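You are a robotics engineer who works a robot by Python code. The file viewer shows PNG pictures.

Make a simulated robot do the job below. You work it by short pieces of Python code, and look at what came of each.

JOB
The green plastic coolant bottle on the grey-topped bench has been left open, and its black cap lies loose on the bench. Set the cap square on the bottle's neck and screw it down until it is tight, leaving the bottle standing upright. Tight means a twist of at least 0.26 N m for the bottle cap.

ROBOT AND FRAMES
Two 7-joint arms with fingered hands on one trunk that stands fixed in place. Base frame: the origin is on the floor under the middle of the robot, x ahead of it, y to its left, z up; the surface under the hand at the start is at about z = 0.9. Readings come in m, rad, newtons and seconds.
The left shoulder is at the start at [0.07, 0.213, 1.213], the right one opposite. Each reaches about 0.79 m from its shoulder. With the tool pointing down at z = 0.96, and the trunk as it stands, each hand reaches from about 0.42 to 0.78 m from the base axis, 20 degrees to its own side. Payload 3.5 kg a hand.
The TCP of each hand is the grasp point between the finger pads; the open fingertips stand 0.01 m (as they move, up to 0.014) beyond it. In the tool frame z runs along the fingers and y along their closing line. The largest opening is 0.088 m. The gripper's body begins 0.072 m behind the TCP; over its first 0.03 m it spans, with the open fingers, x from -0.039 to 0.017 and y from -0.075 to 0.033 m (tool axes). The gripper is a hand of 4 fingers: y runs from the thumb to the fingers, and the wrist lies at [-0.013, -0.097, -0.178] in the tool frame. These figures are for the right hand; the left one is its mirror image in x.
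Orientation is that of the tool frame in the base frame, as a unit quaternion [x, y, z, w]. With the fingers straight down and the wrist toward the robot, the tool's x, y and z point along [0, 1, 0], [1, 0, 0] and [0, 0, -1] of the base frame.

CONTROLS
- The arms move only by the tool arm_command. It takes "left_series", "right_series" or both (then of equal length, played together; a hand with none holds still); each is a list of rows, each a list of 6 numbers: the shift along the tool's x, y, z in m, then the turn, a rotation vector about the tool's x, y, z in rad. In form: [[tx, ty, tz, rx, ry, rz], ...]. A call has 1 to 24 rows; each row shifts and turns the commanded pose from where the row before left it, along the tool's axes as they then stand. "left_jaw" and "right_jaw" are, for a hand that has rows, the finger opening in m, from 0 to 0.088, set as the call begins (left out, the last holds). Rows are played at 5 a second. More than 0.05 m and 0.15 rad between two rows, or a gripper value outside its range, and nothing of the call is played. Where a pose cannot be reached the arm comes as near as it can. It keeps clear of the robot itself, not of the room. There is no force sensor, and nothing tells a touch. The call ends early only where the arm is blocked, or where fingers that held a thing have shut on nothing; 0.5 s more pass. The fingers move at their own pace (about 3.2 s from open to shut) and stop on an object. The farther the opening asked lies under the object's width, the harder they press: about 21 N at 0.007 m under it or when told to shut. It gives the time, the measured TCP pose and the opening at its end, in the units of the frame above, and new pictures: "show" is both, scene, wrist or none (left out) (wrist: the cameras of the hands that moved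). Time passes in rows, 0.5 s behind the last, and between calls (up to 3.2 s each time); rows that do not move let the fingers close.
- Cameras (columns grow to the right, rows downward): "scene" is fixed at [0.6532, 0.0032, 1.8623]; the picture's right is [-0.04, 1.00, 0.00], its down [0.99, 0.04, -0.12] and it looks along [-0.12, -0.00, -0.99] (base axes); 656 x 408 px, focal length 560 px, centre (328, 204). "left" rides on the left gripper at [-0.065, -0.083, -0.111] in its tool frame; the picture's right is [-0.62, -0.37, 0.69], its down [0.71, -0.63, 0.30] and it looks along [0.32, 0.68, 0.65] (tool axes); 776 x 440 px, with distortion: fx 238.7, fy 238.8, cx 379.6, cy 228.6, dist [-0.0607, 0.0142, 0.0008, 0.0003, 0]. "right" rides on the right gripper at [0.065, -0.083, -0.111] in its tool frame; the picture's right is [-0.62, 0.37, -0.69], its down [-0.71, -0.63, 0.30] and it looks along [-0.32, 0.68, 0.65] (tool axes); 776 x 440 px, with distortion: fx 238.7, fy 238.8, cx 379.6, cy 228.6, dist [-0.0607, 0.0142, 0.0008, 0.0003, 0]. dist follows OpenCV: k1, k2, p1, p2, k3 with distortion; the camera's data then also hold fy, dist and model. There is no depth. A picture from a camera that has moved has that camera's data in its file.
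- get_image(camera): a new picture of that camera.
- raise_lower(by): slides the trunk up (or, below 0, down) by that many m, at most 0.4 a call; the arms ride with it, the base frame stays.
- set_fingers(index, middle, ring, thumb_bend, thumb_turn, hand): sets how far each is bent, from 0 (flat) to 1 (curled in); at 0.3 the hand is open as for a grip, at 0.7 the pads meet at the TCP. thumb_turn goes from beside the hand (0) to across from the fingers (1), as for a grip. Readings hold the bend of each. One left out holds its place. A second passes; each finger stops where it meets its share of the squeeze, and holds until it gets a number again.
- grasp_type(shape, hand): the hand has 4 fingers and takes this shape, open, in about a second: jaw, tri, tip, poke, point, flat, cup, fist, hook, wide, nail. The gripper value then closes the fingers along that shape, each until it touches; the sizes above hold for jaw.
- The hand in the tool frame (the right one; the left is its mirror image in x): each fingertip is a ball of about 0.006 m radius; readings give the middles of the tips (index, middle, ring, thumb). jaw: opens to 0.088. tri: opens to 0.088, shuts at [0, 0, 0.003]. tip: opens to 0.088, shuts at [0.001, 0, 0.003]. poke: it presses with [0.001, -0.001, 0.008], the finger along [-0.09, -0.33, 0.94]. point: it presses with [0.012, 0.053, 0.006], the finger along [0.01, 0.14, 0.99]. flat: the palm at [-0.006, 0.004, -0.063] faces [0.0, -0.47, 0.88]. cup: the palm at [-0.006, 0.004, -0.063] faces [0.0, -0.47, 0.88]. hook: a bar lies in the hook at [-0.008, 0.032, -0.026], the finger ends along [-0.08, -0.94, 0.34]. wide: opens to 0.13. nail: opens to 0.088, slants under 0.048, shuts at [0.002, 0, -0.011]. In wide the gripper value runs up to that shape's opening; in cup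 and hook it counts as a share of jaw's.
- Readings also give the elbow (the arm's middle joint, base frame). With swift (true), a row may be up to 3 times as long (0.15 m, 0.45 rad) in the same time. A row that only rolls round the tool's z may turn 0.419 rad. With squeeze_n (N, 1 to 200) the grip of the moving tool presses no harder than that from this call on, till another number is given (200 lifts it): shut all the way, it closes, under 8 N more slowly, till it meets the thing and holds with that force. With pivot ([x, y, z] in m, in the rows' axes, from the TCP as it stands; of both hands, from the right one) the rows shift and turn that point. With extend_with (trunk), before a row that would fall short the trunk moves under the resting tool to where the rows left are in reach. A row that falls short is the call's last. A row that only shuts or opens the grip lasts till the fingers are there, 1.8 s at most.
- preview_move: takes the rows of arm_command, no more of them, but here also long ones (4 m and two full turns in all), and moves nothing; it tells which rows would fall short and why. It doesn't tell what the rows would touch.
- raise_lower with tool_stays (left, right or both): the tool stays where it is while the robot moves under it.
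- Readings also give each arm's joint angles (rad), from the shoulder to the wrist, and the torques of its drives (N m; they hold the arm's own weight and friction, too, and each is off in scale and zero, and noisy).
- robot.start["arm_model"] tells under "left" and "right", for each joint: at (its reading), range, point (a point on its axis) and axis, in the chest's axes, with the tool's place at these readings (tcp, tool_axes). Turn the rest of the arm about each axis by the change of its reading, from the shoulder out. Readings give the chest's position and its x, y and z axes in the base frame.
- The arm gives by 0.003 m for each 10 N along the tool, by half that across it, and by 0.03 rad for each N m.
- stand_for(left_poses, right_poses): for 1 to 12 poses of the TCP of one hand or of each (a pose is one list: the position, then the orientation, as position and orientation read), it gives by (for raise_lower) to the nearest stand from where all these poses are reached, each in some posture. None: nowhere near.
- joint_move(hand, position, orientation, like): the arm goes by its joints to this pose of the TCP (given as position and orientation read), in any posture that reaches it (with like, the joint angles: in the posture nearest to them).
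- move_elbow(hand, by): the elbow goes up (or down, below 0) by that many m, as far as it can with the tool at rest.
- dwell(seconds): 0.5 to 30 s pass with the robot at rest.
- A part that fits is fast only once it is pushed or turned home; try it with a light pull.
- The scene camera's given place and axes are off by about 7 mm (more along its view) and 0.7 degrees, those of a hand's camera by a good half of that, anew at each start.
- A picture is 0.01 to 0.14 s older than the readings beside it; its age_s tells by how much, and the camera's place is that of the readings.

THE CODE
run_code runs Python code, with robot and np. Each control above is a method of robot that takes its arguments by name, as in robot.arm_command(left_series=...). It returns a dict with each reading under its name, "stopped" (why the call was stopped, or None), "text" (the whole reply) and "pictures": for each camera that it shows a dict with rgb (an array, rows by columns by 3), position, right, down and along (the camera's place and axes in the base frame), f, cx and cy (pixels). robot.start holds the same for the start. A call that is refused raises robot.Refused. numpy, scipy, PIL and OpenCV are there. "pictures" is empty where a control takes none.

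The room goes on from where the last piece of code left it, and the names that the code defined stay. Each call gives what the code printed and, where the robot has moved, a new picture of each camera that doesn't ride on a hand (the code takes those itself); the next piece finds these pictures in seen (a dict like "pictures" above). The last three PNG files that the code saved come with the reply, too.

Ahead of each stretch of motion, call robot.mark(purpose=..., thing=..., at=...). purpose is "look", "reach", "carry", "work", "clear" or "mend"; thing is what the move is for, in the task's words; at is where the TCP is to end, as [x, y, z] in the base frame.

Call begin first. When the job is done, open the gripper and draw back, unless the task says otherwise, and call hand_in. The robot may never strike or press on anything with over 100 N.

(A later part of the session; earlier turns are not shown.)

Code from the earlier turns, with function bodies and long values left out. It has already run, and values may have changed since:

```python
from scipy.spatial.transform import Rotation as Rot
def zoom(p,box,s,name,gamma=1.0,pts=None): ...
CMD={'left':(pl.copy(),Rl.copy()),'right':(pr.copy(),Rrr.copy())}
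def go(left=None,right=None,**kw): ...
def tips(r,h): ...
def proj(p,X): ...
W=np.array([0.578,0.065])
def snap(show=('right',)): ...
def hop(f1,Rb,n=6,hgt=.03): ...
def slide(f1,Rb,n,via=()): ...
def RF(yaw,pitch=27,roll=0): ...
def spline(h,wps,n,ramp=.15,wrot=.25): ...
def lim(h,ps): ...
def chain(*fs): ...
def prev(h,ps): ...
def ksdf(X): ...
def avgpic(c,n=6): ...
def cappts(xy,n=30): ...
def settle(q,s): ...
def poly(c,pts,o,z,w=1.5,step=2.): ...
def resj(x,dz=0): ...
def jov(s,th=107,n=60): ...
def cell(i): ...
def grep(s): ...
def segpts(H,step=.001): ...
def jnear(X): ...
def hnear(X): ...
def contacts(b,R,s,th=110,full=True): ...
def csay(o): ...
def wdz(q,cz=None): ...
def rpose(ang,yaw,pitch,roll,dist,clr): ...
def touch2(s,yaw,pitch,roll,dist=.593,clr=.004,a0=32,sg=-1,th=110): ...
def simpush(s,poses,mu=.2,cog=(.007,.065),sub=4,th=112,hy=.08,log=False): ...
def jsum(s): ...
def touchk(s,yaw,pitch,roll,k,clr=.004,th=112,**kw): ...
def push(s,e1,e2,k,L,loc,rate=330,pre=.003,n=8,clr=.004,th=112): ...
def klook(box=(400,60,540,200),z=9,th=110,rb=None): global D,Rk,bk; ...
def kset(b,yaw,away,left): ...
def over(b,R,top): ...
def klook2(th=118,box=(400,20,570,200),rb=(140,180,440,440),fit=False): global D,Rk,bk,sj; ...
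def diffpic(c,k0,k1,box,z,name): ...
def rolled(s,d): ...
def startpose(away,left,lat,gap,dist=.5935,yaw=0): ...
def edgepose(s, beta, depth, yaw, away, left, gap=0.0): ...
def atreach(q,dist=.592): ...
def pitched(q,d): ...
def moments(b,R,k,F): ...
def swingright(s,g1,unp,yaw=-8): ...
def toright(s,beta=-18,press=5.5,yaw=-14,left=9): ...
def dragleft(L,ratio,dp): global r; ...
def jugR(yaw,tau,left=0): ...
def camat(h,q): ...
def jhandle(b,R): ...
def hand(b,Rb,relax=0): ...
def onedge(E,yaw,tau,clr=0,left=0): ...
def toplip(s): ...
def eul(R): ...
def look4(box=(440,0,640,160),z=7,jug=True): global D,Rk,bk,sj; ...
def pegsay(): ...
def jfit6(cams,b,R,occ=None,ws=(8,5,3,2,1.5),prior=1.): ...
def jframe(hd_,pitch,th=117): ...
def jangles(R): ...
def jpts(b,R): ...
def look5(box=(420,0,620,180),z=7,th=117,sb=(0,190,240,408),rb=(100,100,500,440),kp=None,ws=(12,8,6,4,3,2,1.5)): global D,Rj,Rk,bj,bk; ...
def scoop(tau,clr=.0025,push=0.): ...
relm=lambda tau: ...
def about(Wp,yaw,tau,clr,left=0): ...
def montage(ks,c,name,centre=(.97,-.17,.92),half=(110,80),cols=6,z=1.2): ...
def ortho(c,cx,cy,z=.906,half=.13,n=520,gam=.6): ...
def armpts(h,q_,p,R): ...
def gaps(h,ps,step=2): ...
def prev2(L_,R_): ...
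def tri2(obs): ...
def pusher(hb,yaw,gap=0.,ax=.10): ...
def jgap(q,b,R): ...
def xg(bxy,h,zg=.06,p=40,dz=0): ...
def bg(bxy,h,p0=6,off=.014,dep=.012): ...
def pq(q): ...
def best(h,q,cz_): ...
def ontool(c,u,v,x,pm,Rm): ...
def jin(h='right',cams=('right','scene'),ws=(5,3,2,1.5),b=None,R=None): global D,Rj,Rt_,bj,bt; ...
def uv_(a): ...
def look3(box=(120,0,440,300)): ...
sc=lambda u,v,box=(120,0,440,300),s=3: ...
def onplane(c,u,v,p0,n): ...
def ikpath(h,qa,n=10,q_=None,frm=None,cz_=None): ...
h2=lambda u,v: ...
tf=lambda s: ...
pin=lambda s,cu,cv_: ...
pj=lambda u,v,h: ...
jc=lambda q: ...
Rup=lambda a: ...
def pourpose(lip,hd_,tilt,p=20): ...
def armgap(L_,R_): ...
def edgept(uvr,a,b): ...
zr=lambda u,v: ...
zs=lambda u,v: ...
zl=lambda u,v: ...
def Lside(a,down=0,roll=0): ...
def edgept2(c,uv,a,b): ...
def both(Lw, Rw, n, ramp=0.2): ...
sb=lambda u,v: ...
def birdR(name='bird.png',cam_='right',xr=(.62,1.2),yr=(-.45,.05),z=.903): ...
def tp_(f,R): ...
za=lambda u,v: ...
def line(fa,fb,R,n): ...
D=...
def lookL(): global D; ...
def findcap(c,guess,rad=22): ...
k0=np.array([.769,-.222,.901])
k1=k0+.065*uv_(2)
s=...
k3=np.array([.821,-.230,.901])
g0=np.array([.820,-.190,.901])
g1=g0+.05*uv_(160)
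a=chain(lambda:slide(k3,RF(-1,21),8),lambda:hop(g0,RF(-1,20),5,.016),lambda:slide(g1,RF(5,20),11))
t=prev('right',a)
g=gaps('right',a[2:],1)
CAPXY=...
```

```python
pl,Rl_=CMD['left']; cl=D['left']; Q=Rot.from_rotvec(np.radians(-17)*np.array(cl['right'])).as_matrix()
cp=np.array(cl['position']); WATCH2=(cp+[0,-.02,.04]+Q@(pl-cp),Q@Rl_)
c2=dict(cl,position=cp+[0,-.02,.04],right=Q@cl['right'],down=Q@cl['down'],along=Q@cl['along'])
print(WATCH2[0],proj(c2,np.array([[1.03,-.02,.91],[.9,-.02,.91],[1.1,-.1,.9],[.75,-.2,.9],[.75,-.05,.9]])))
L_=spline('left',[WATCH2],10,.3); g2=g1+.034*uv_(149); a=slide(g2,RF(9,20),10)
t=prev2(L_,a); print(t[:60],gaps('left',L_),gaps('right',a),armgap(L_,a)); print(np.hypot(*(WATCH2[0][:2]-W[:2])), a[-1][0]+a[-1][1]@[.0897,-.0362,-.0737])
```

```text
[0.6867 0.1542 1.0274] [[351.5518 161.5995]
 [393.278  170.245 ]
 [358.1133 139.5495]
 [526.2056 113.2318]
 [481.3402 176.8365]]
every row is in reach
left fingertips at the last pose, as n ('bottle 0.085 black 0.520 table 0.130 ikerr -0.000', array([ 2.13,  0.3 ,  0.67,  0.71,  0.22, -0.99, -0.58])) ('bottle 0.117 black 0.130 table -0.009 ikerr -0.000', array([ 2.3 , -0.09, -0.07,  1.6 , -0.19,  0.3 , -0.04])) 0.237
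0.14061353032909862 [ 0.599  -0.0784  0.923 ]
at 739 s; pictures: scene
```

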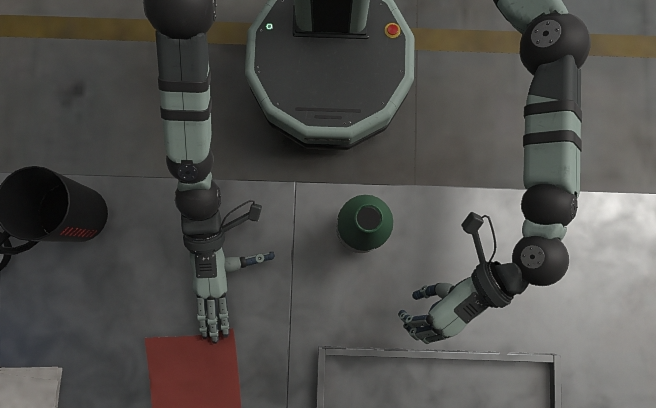

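```python
def lookL():
    global D,CAPXY
    D=snap(()); p=avgpic('left'); D['left']=dict(D['left'],rgb=p['rgb']); birdR('b.png','left',xr=(.66,1.16),yr=(-.38,.06)); zoom(p,(330,70,560,210),6,'a.png',0.7)
r=go(left=L_,right=a); print(tips(r,'right')); lookL(); CAPXY=findcap(D['left'],CAPXY+[-.012,.015],17)[0]; print(CAPXY); zoom(avgpic('right'),(300,20,460,180),7,'c.png',0.7,pts=proj(D['right'],cappts(CAPXY)));
```

```text
t 741.8 stopped None chest [0.0037, 0.0005, 1.0328]
right [ 0.6714 -0.1595  0.8675] err mm [-0.1 -1.8  1.4] rot [-0.0065 -0.012  -0.009 ] w 0.1358 bend [0.05, 0.05, 0.07, 0.06, 0.02]
   tips [[0.0092, 0.0753, -0.0141], [-0.0103, 0.0836, -0.0112], [-0.0263, 0.0758, -0.0138], [0.0897, -0.0362, -0.0737]]
   q [2.306, -0.094, -0.068, 1.611, -0.168, 0.321, -0.028] tau [11.5, 0.89, 0.58, -2.2, -0.15, -0.3, 0.02]
[[ 0.7348 -0.1404  0.9071]
 [ 0.7464 -0.1584  0.9075]
 [ 0.7406 -0.1754  0.9073]
 [ 0.5989 -0.0792  0.923 ]]
[ 1.0193 -0.0663]
at 742 s; pictures: scene, b.png, a.png, c.png
```

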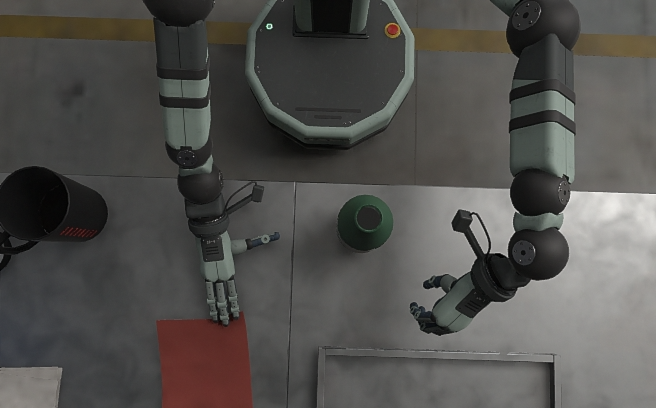

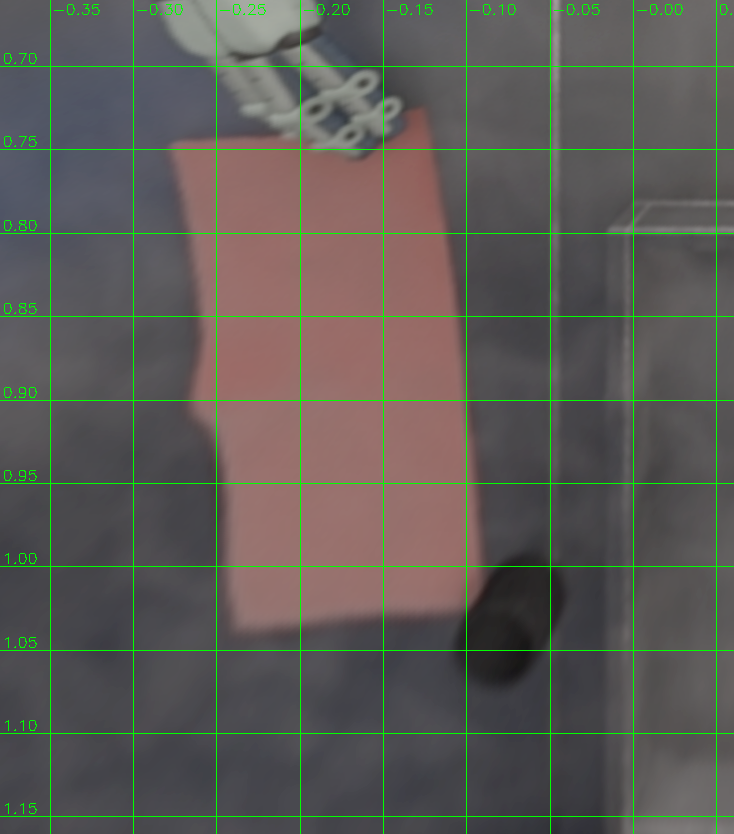

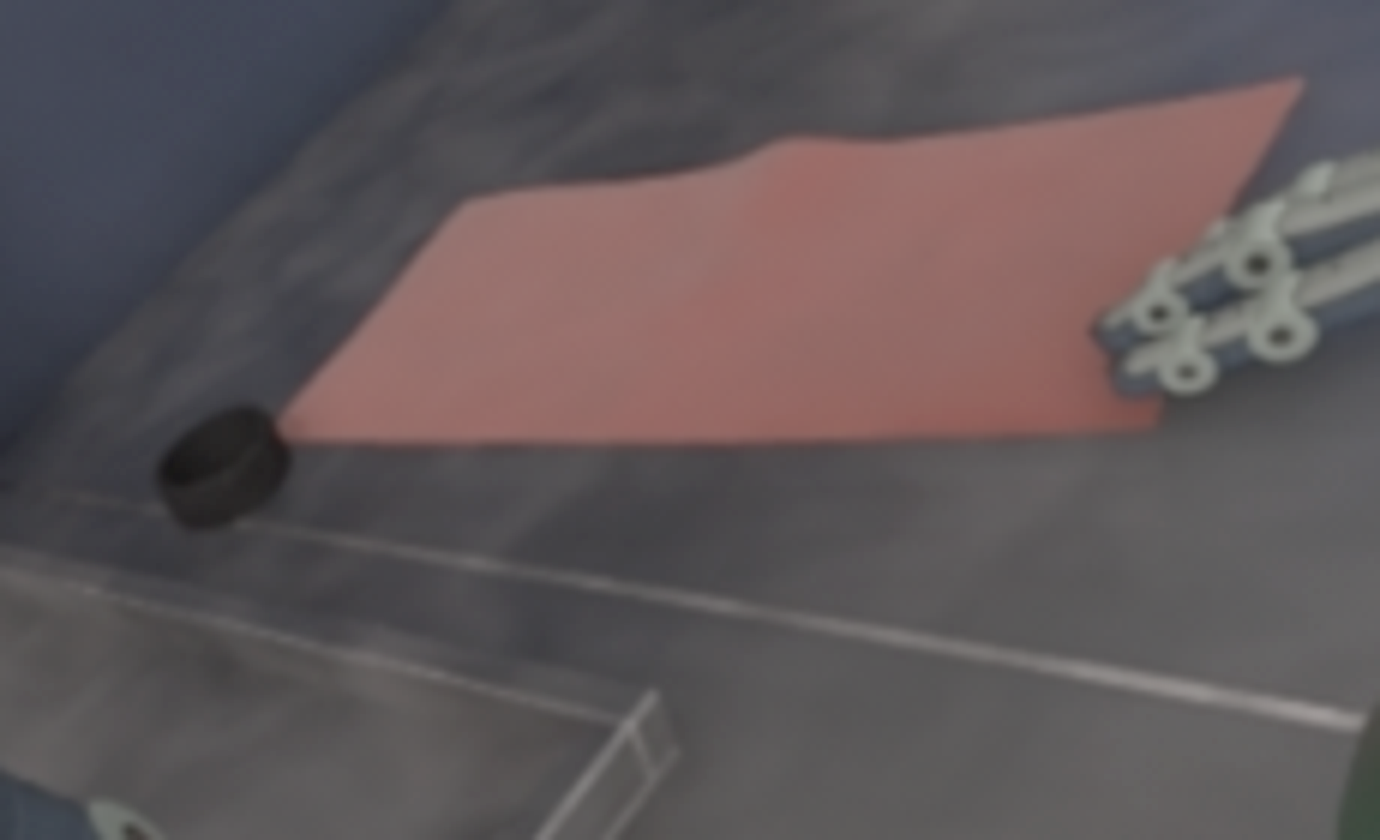

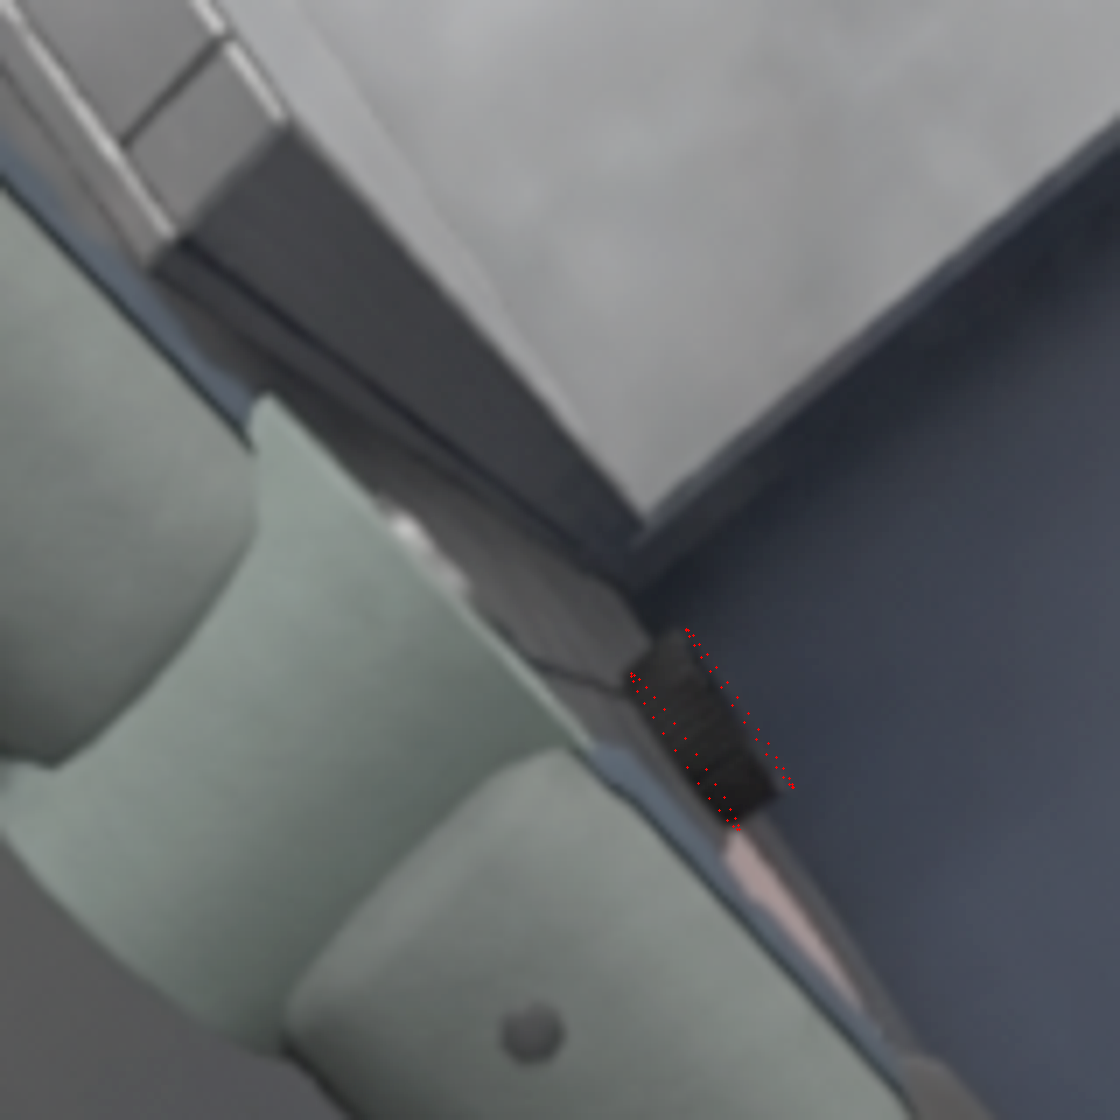

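```python
k0=np.array([.750,-.196,.901]); k1=k0+.08*uv_(4.5)
a=chain(lambda:hop(k0,RF(1,20),6,.016),lambda:slide(k1,RF(1,21),16)); t=prev('right',a); print(t[:100])
if t.startswith('every'):
    r=go(right=a); print(tips(r,'right')); lookL(); CAPXY=findcap(D['left'],CAPXY,17)[0]; print(CAPXY); zoom(avgpic('right'),(300,20,460,180),7,'c.png',0.7);
```

```text
every row is in reach

t 746.6 stopped None chest [0.0034, 0.0006, 1.0328]
right [ 0.7569 -0.1834  0.8669] err mm [-1.5 -1.4  2. ] rot [-0.0027 -0.0119 -0.0022] w 0.1357 bend [0.05, 0.06, 0.07, 0.06, 0.02]
   tips [[0.0092, 0.0753, -0.0141], [-0.0085, 0.0829, -0.0099], [-0.0263, 0.0758, -0.0138], [0.0897, -0.0362, -0.0737]]
   q [2.066, -0.072, -0.07, 1.126, -0.037, 0.089, 0.084] tau [12.91, 0.77, 0.23, -3.3, 0.05, -0.29, 0.01]
[[ 0.8215 -0.1731  0.9078]
 [ 0.8304 -0.1907  0.9068]
 [ 0.8226 -0.2086  0.9078]
 [ 0.6947 -0.0945  0.9217]]
[ 1.0211 -0.0667]
at 747 s; pictures: scene, b.png, a.png, c.png
```

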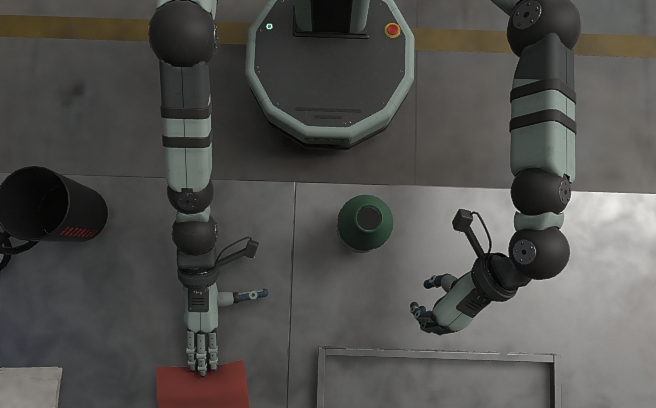

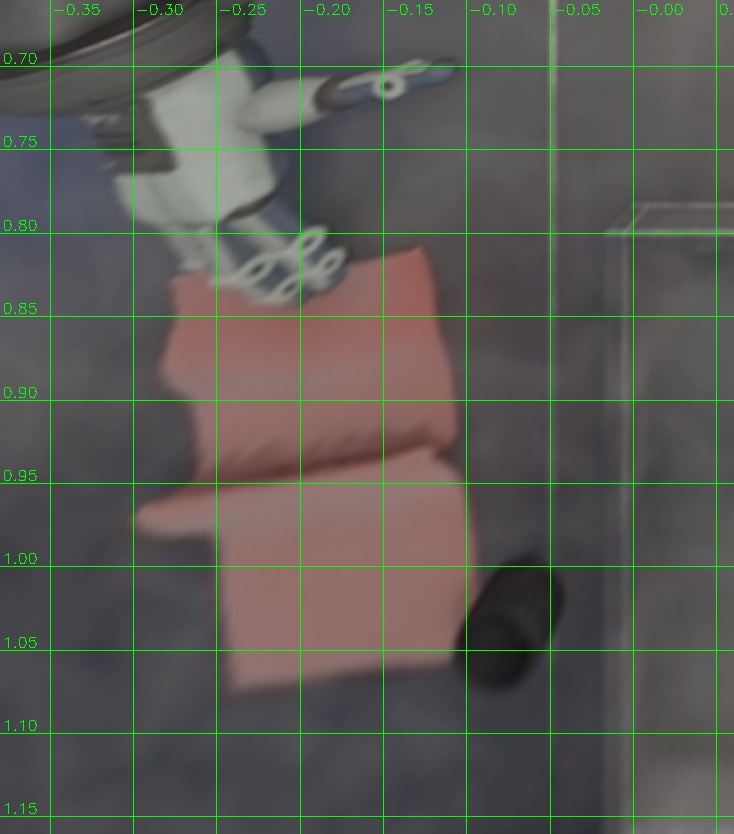

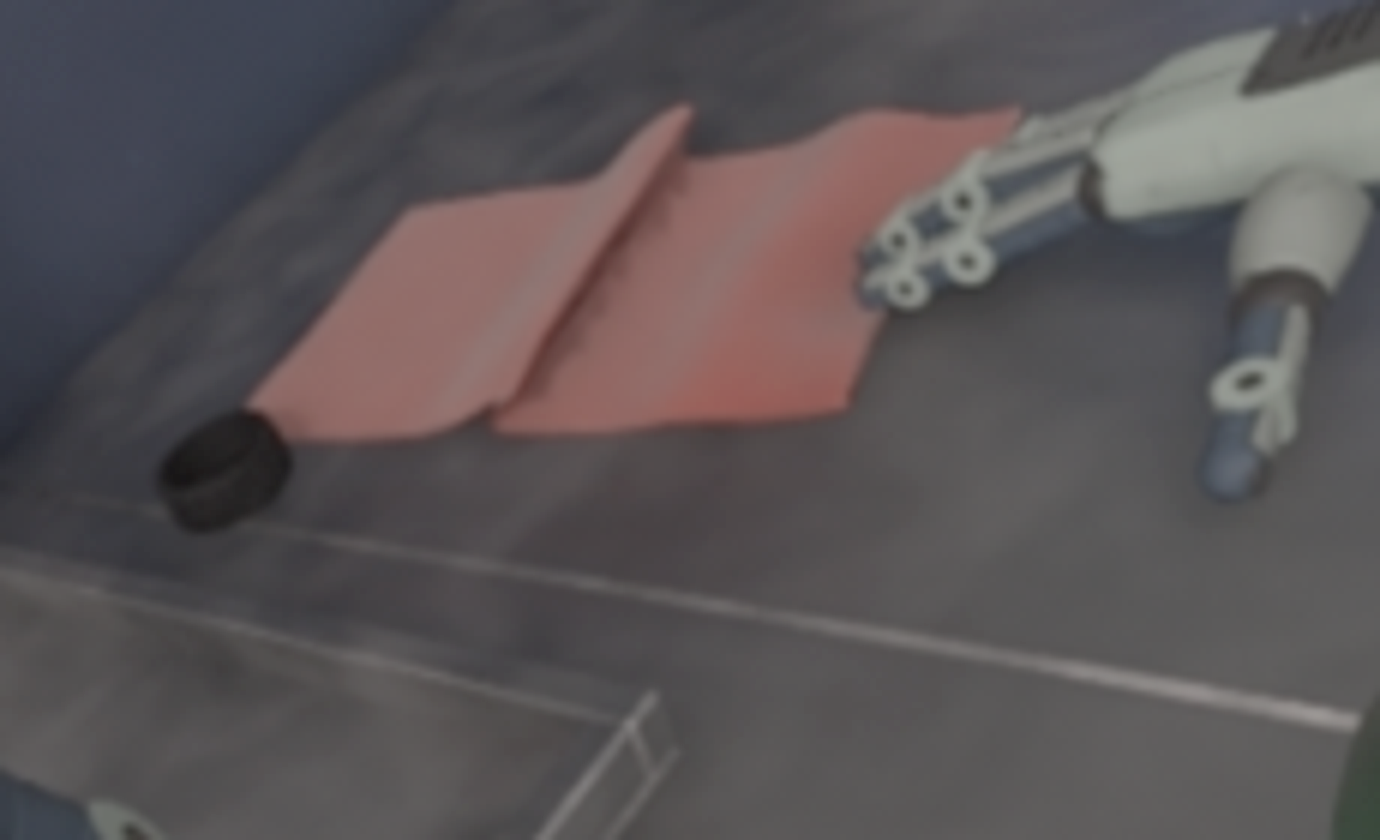

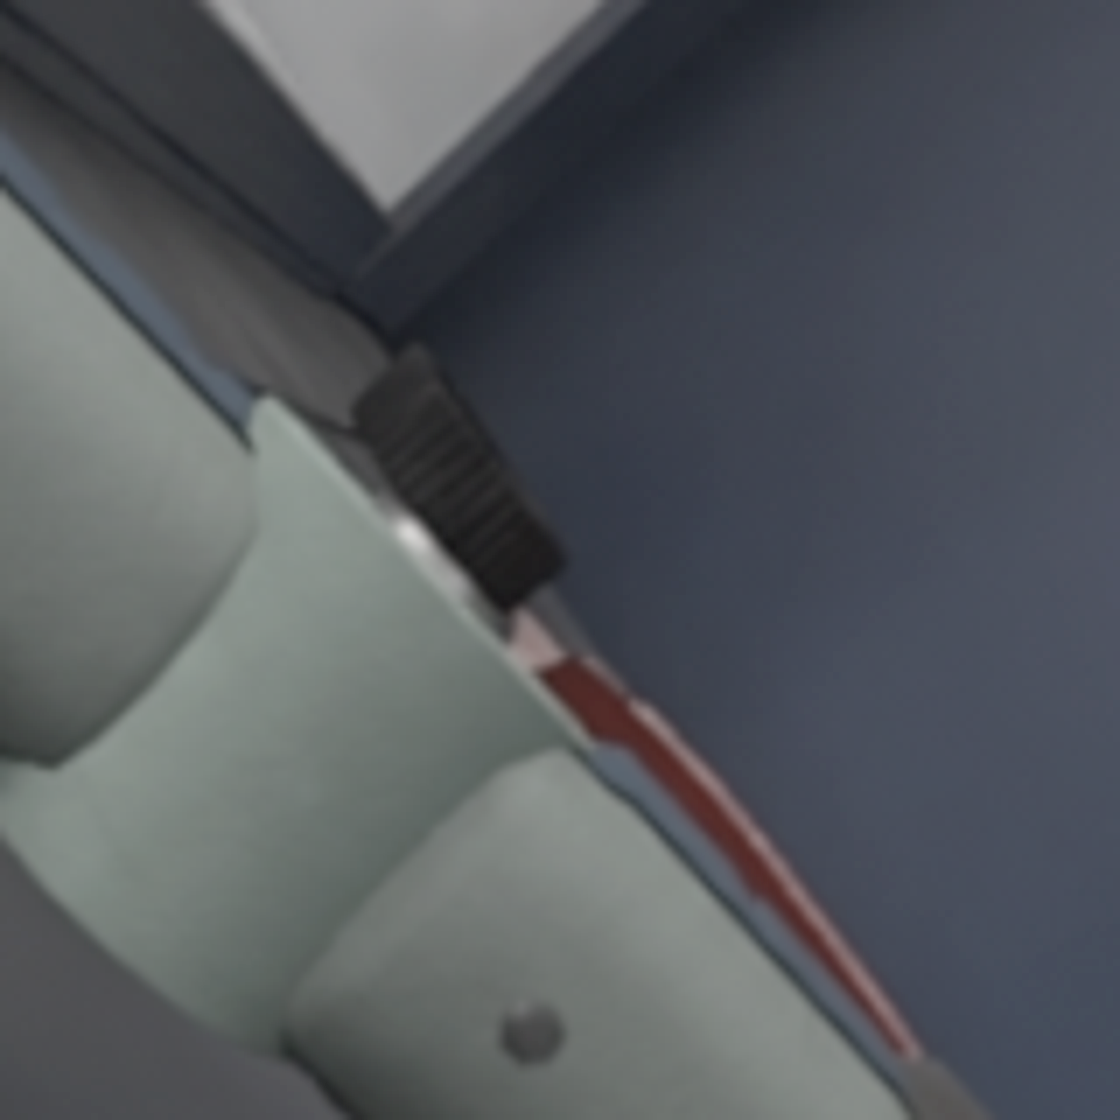

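```python
for s in (.064,.063,.062,.06):
    k2=k1+s*uv_(6); a=slide(k2,RF(1.5,23),18); t=prev('right',a)
    if t.startswith('every'): break
print(s,t[:100])
if t.startswith('every'):
    r=go(right=a); print(tips(r,'right')); lookL(); CAPXY=findcap(D['left'],CAPXY,17)[0]; print(CAPXY); zoom(avgpic('right'),(300,20,460,180),7,'c.png',0.7);
```

```text
0.064 every row is in reach

t 750.7 stopped None chest [0.0039, 0.0007, 1.0323]
right [ 0.8245 -0.1783  0.8642] err mm [ 1.2 -2.4  1.8] rot [-0.0093 -0.0118 -0.0079] w 0.1357 bend [0.05, 0.06, 0.07, 0.06, 0.02]
   tips [[0.009, 0.0758, -0.014], [-0.0085, 0.0829, -0.0099], [-0.0263, 0.0758, -0.0138], [0.0897, -0.0362, -0.0737]]
   q [1.625, -0.042, -0.073, 0.246, -0.016, -0.318, 0.073] tau [14.77, 0.74, 0.23, -3.44, 0.13, -0.36, -0.01]
[[ 0.8881 -0.1677  0.9074]
 [ 0.8966 -0.1851  0.9066]
 [ 0.8888 -0.203   0.9075]
 [ 0.7601 -0.0893  0.9163]]
[ 1.0204 -0.0662]
at 751 s; pictures: scene, b.png, a.png, c.png
```

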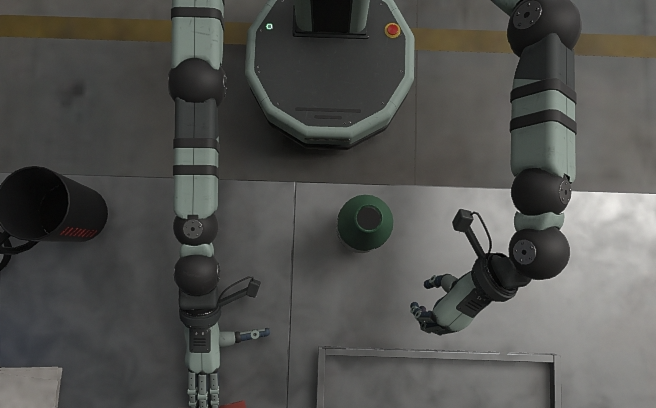

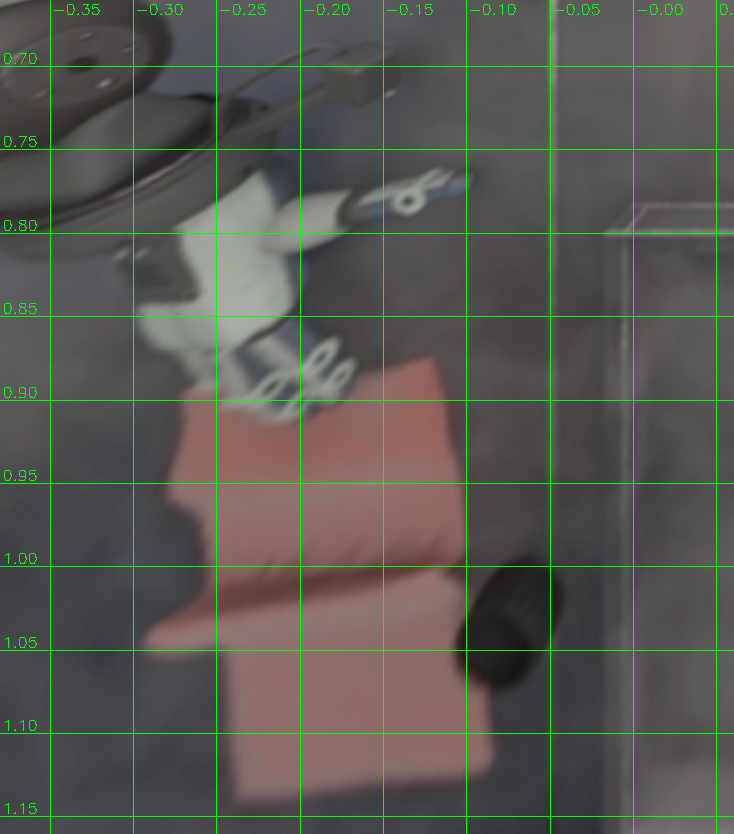

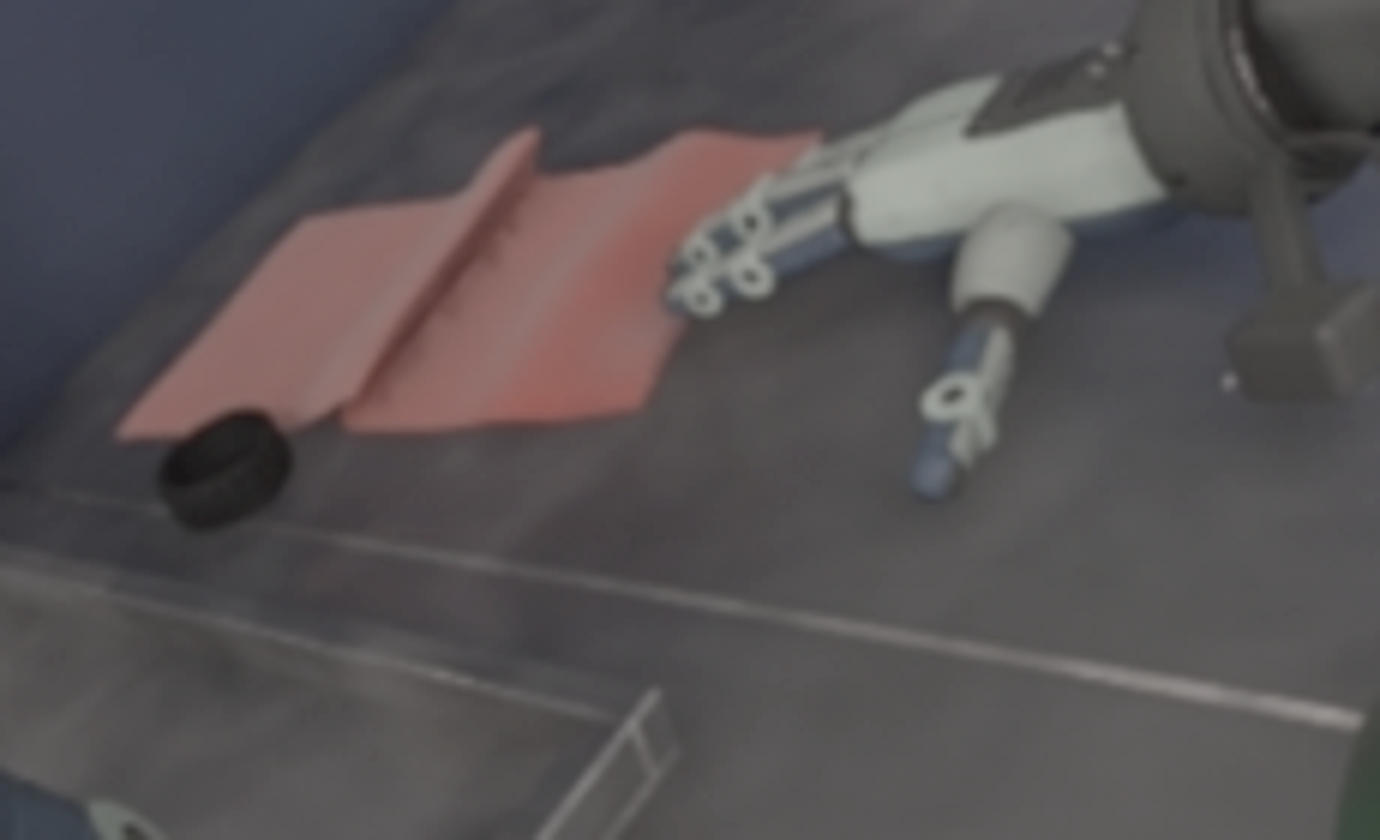

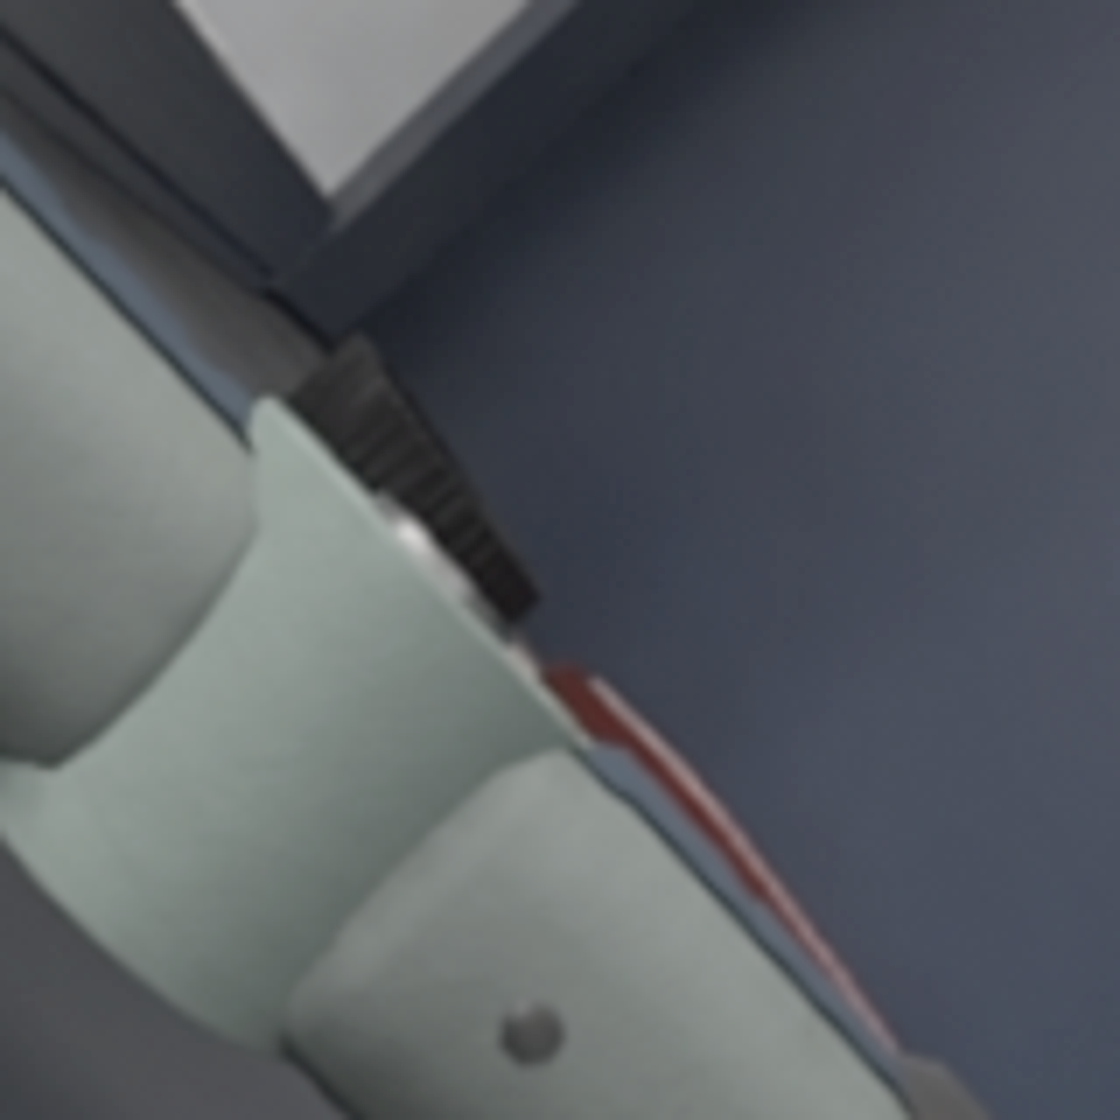

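```python
k3=k2-.051*uv_(6); g0=np.array([.846,-.149,.901]); g1=g0+.09*uv_(163)
a=chain(lambda:slide(k3,RF(1,21),6),lambda:hop(g0,RF(0,20),5,.016),lambda:slide(g1,RF(7,20),13)); t=prev('right',a); g=gaps('right',a[2:],1); print(t[:150],g,lim('right',a))
if t.startswith('every') and float(g[0].split()[3])>.02:
    r=go(right=a); print(tips(r,'right')); lookL(); CAPXY=findcap(D['left'],CAPXY+[-.03,.025],19)[0]; print(CAPXY); zoom(avgpic('right'),(300,20,460,180),7,'c.png',0.7);
```

```text
every row is in reach
 ('bottle 0.075 black 0.125 table -0.011 ikerr -0.000', array([ 2.26, -0.16, -0.  ,  1.51, -0.06,  0.25,  0.08])) (np.float64(0.017), np.float64(0.012))
t 755.7 stopped None chest [0.0037, 0.0006, 1.0323]
right [ 0.6875 -0.1231  0.8674] err mm [-0.1 -0.6  1.3] rot [ 0.0005 -0.0185 -0.0045] w 0.1358 bend [0.05, 0.05, 0.07, 0.06, 0.02]
   tips [[0.009, 0.0758, -0.014], [-0.0084, 0.0842, -0.0111], [-0.0263, 0.0758, -0.0138], [0.0897, -0.0362, -0.0737]]
   q [2.267, -0.129, 0.045, 1.518, -0.014, 0.274, 0.042] tau [11.71, 1.31, 0.56, -2.22, -0.12, -0.5, 0.02]
[[ 0.7517 -0.1064  0.9077]
 [ 0.7626 -0.1226  0.908 ]
 [ 0.7559 -0.1414  0.9076]
 [ 0.6171 -0.041   0.923 ]]
[ 0.9895 -0.0336]
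at 756 s; pictures: scene, b.png, a.png, c.png
```

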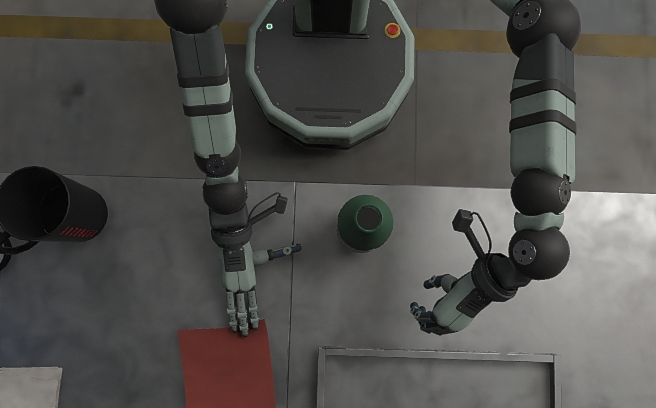

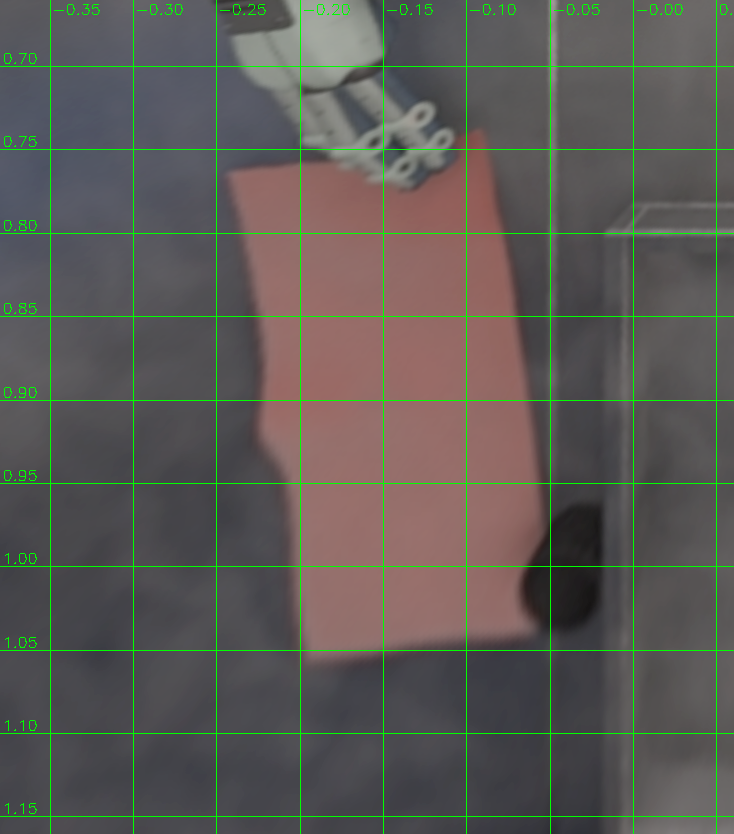

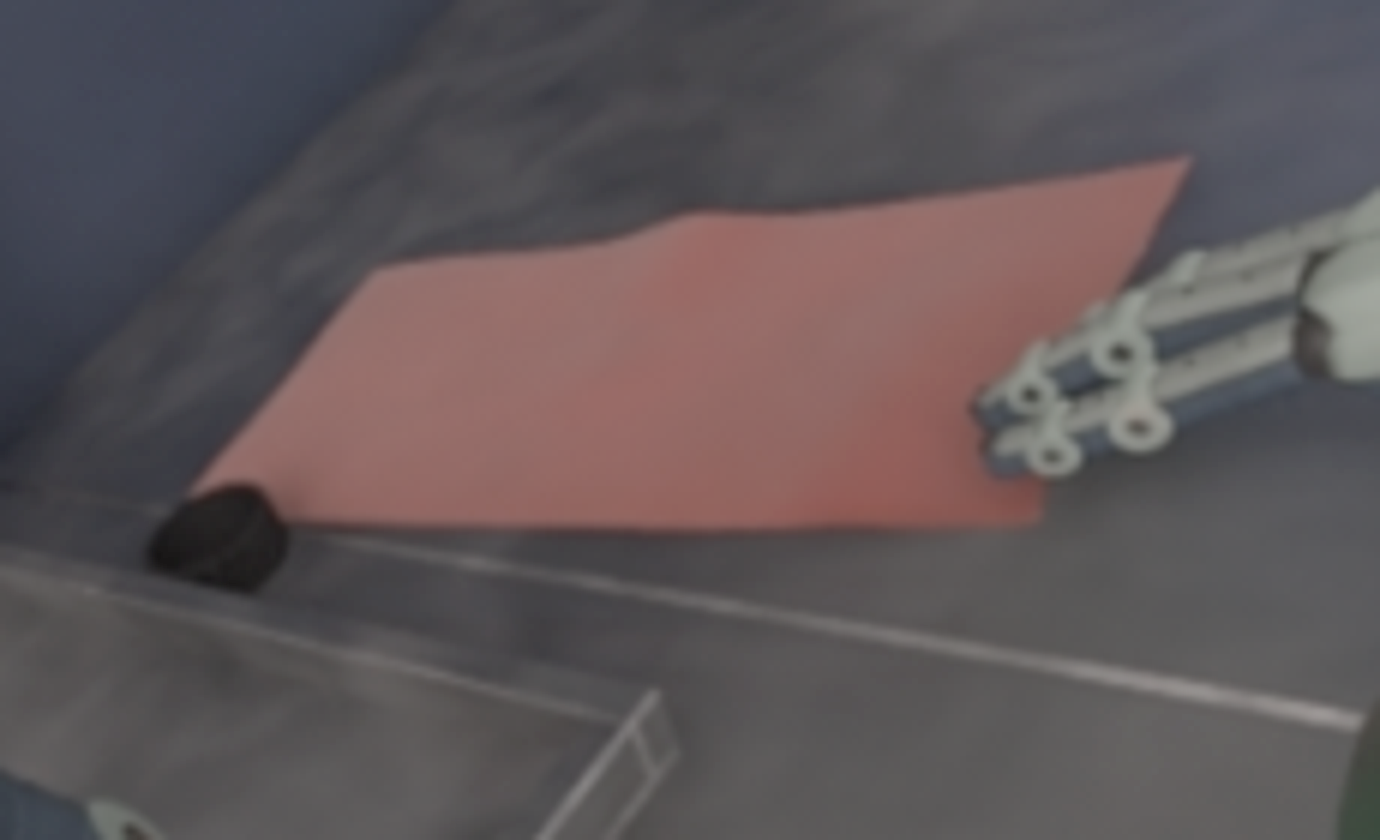

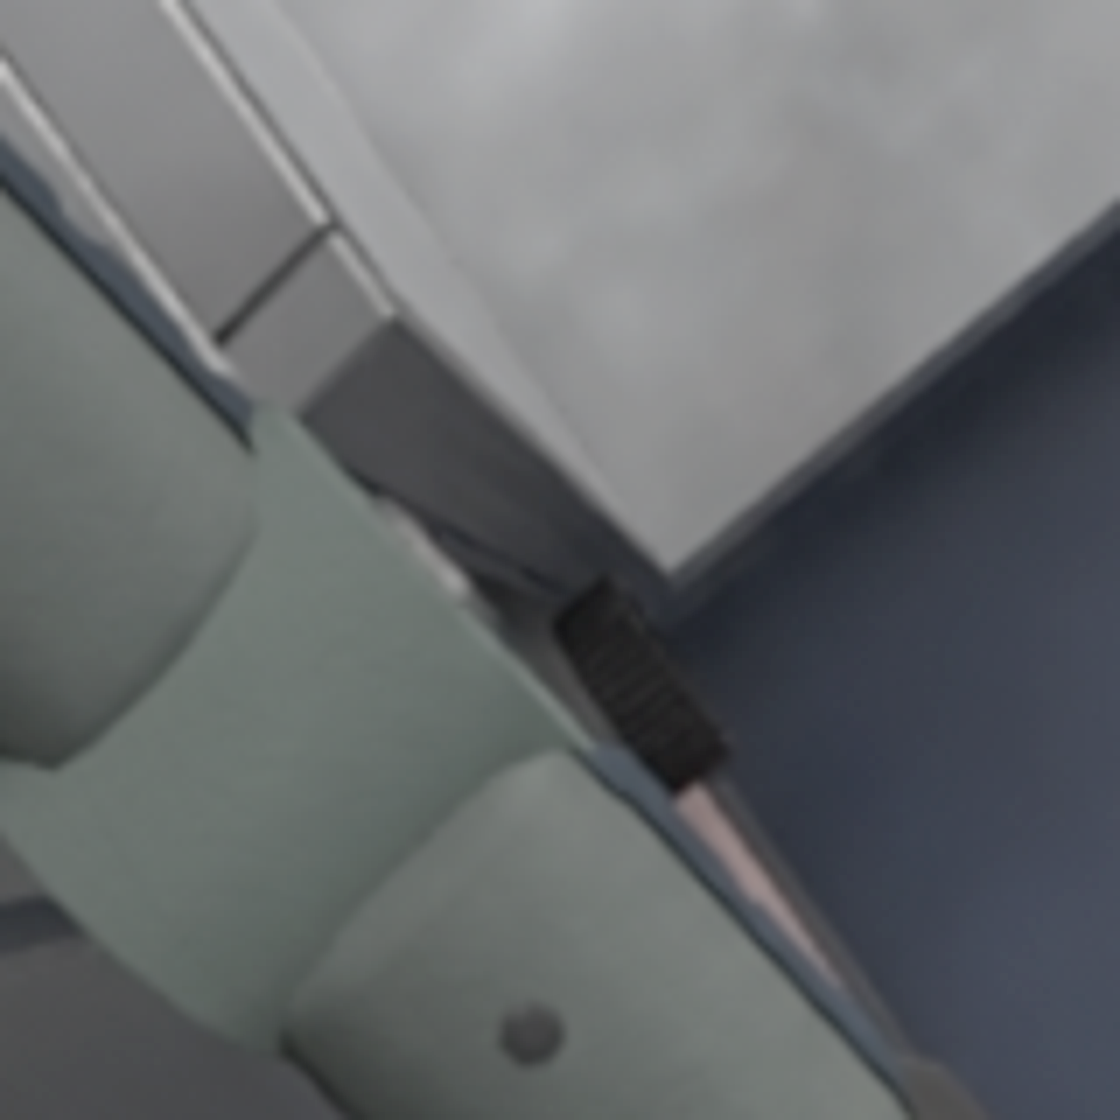

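```python
g2=g1+.10*uv_(177)
a=slide(g2,RF(8,20),16); t=prev('right',a); g=gaps('right',a,1); print(t[:150],g,lim('right',a))
if t.startswith('every') and float(g[0].split()[1])>.03:
    r=go(right=a); print(tips(r,'right')); lookL(); CAPXY=findcap(D['left'],CAPXY+[-.045,.005],21)[0]; print(CAPXY); zoom(avgpic('right'),(300,20,460,180),7,'c.png',0.7);
```

```text
every row is in reach
 ('bottle 0.075 black 0.174 table -0.009 ikerr -0.000', array([ 2.49, -0.16,  0.08,  1.98, -0.03,  0.5 ,  0.07])) (np.float64(0.008), np.float64(0.001))
t 759.2 stopped None chest [0.0035, 0.0007, 1.0323]
right [ 0.5876 -0.1173  0.8663] err mm [-0.1  1.2  0.2] rot [-0.001  -0.0172 -0.005 ] w 0.1358 bend [0.05, 0.05, 0.07, 0.06, 0.02]
   tips [[0.009, 0.0758, -0.015], [-0.0084, 0.0842, -0.0111], [-0.0263, 0.0758, -0.0138], [0.0897, -0.0362, -0.0737]]
   q [2.489, -0.154, 0.101, 1.988, 0.005, 0.527, 0.072] tau [9.21, 1.77, 0.49, -1.67, 0.0, -0.4, -0.01]
[[ 0.6512 -0.0995  0.9074]
 [ 0.6627 -0.1155  0.9068]
 [ 0.6564 -0.1344  0.9064]
 [ 0.5159 -0.0363  0.9219]]
[ 0.9378 -0.0315]
at 759 s; pictures: scene, b.png, a.png, c.png
```

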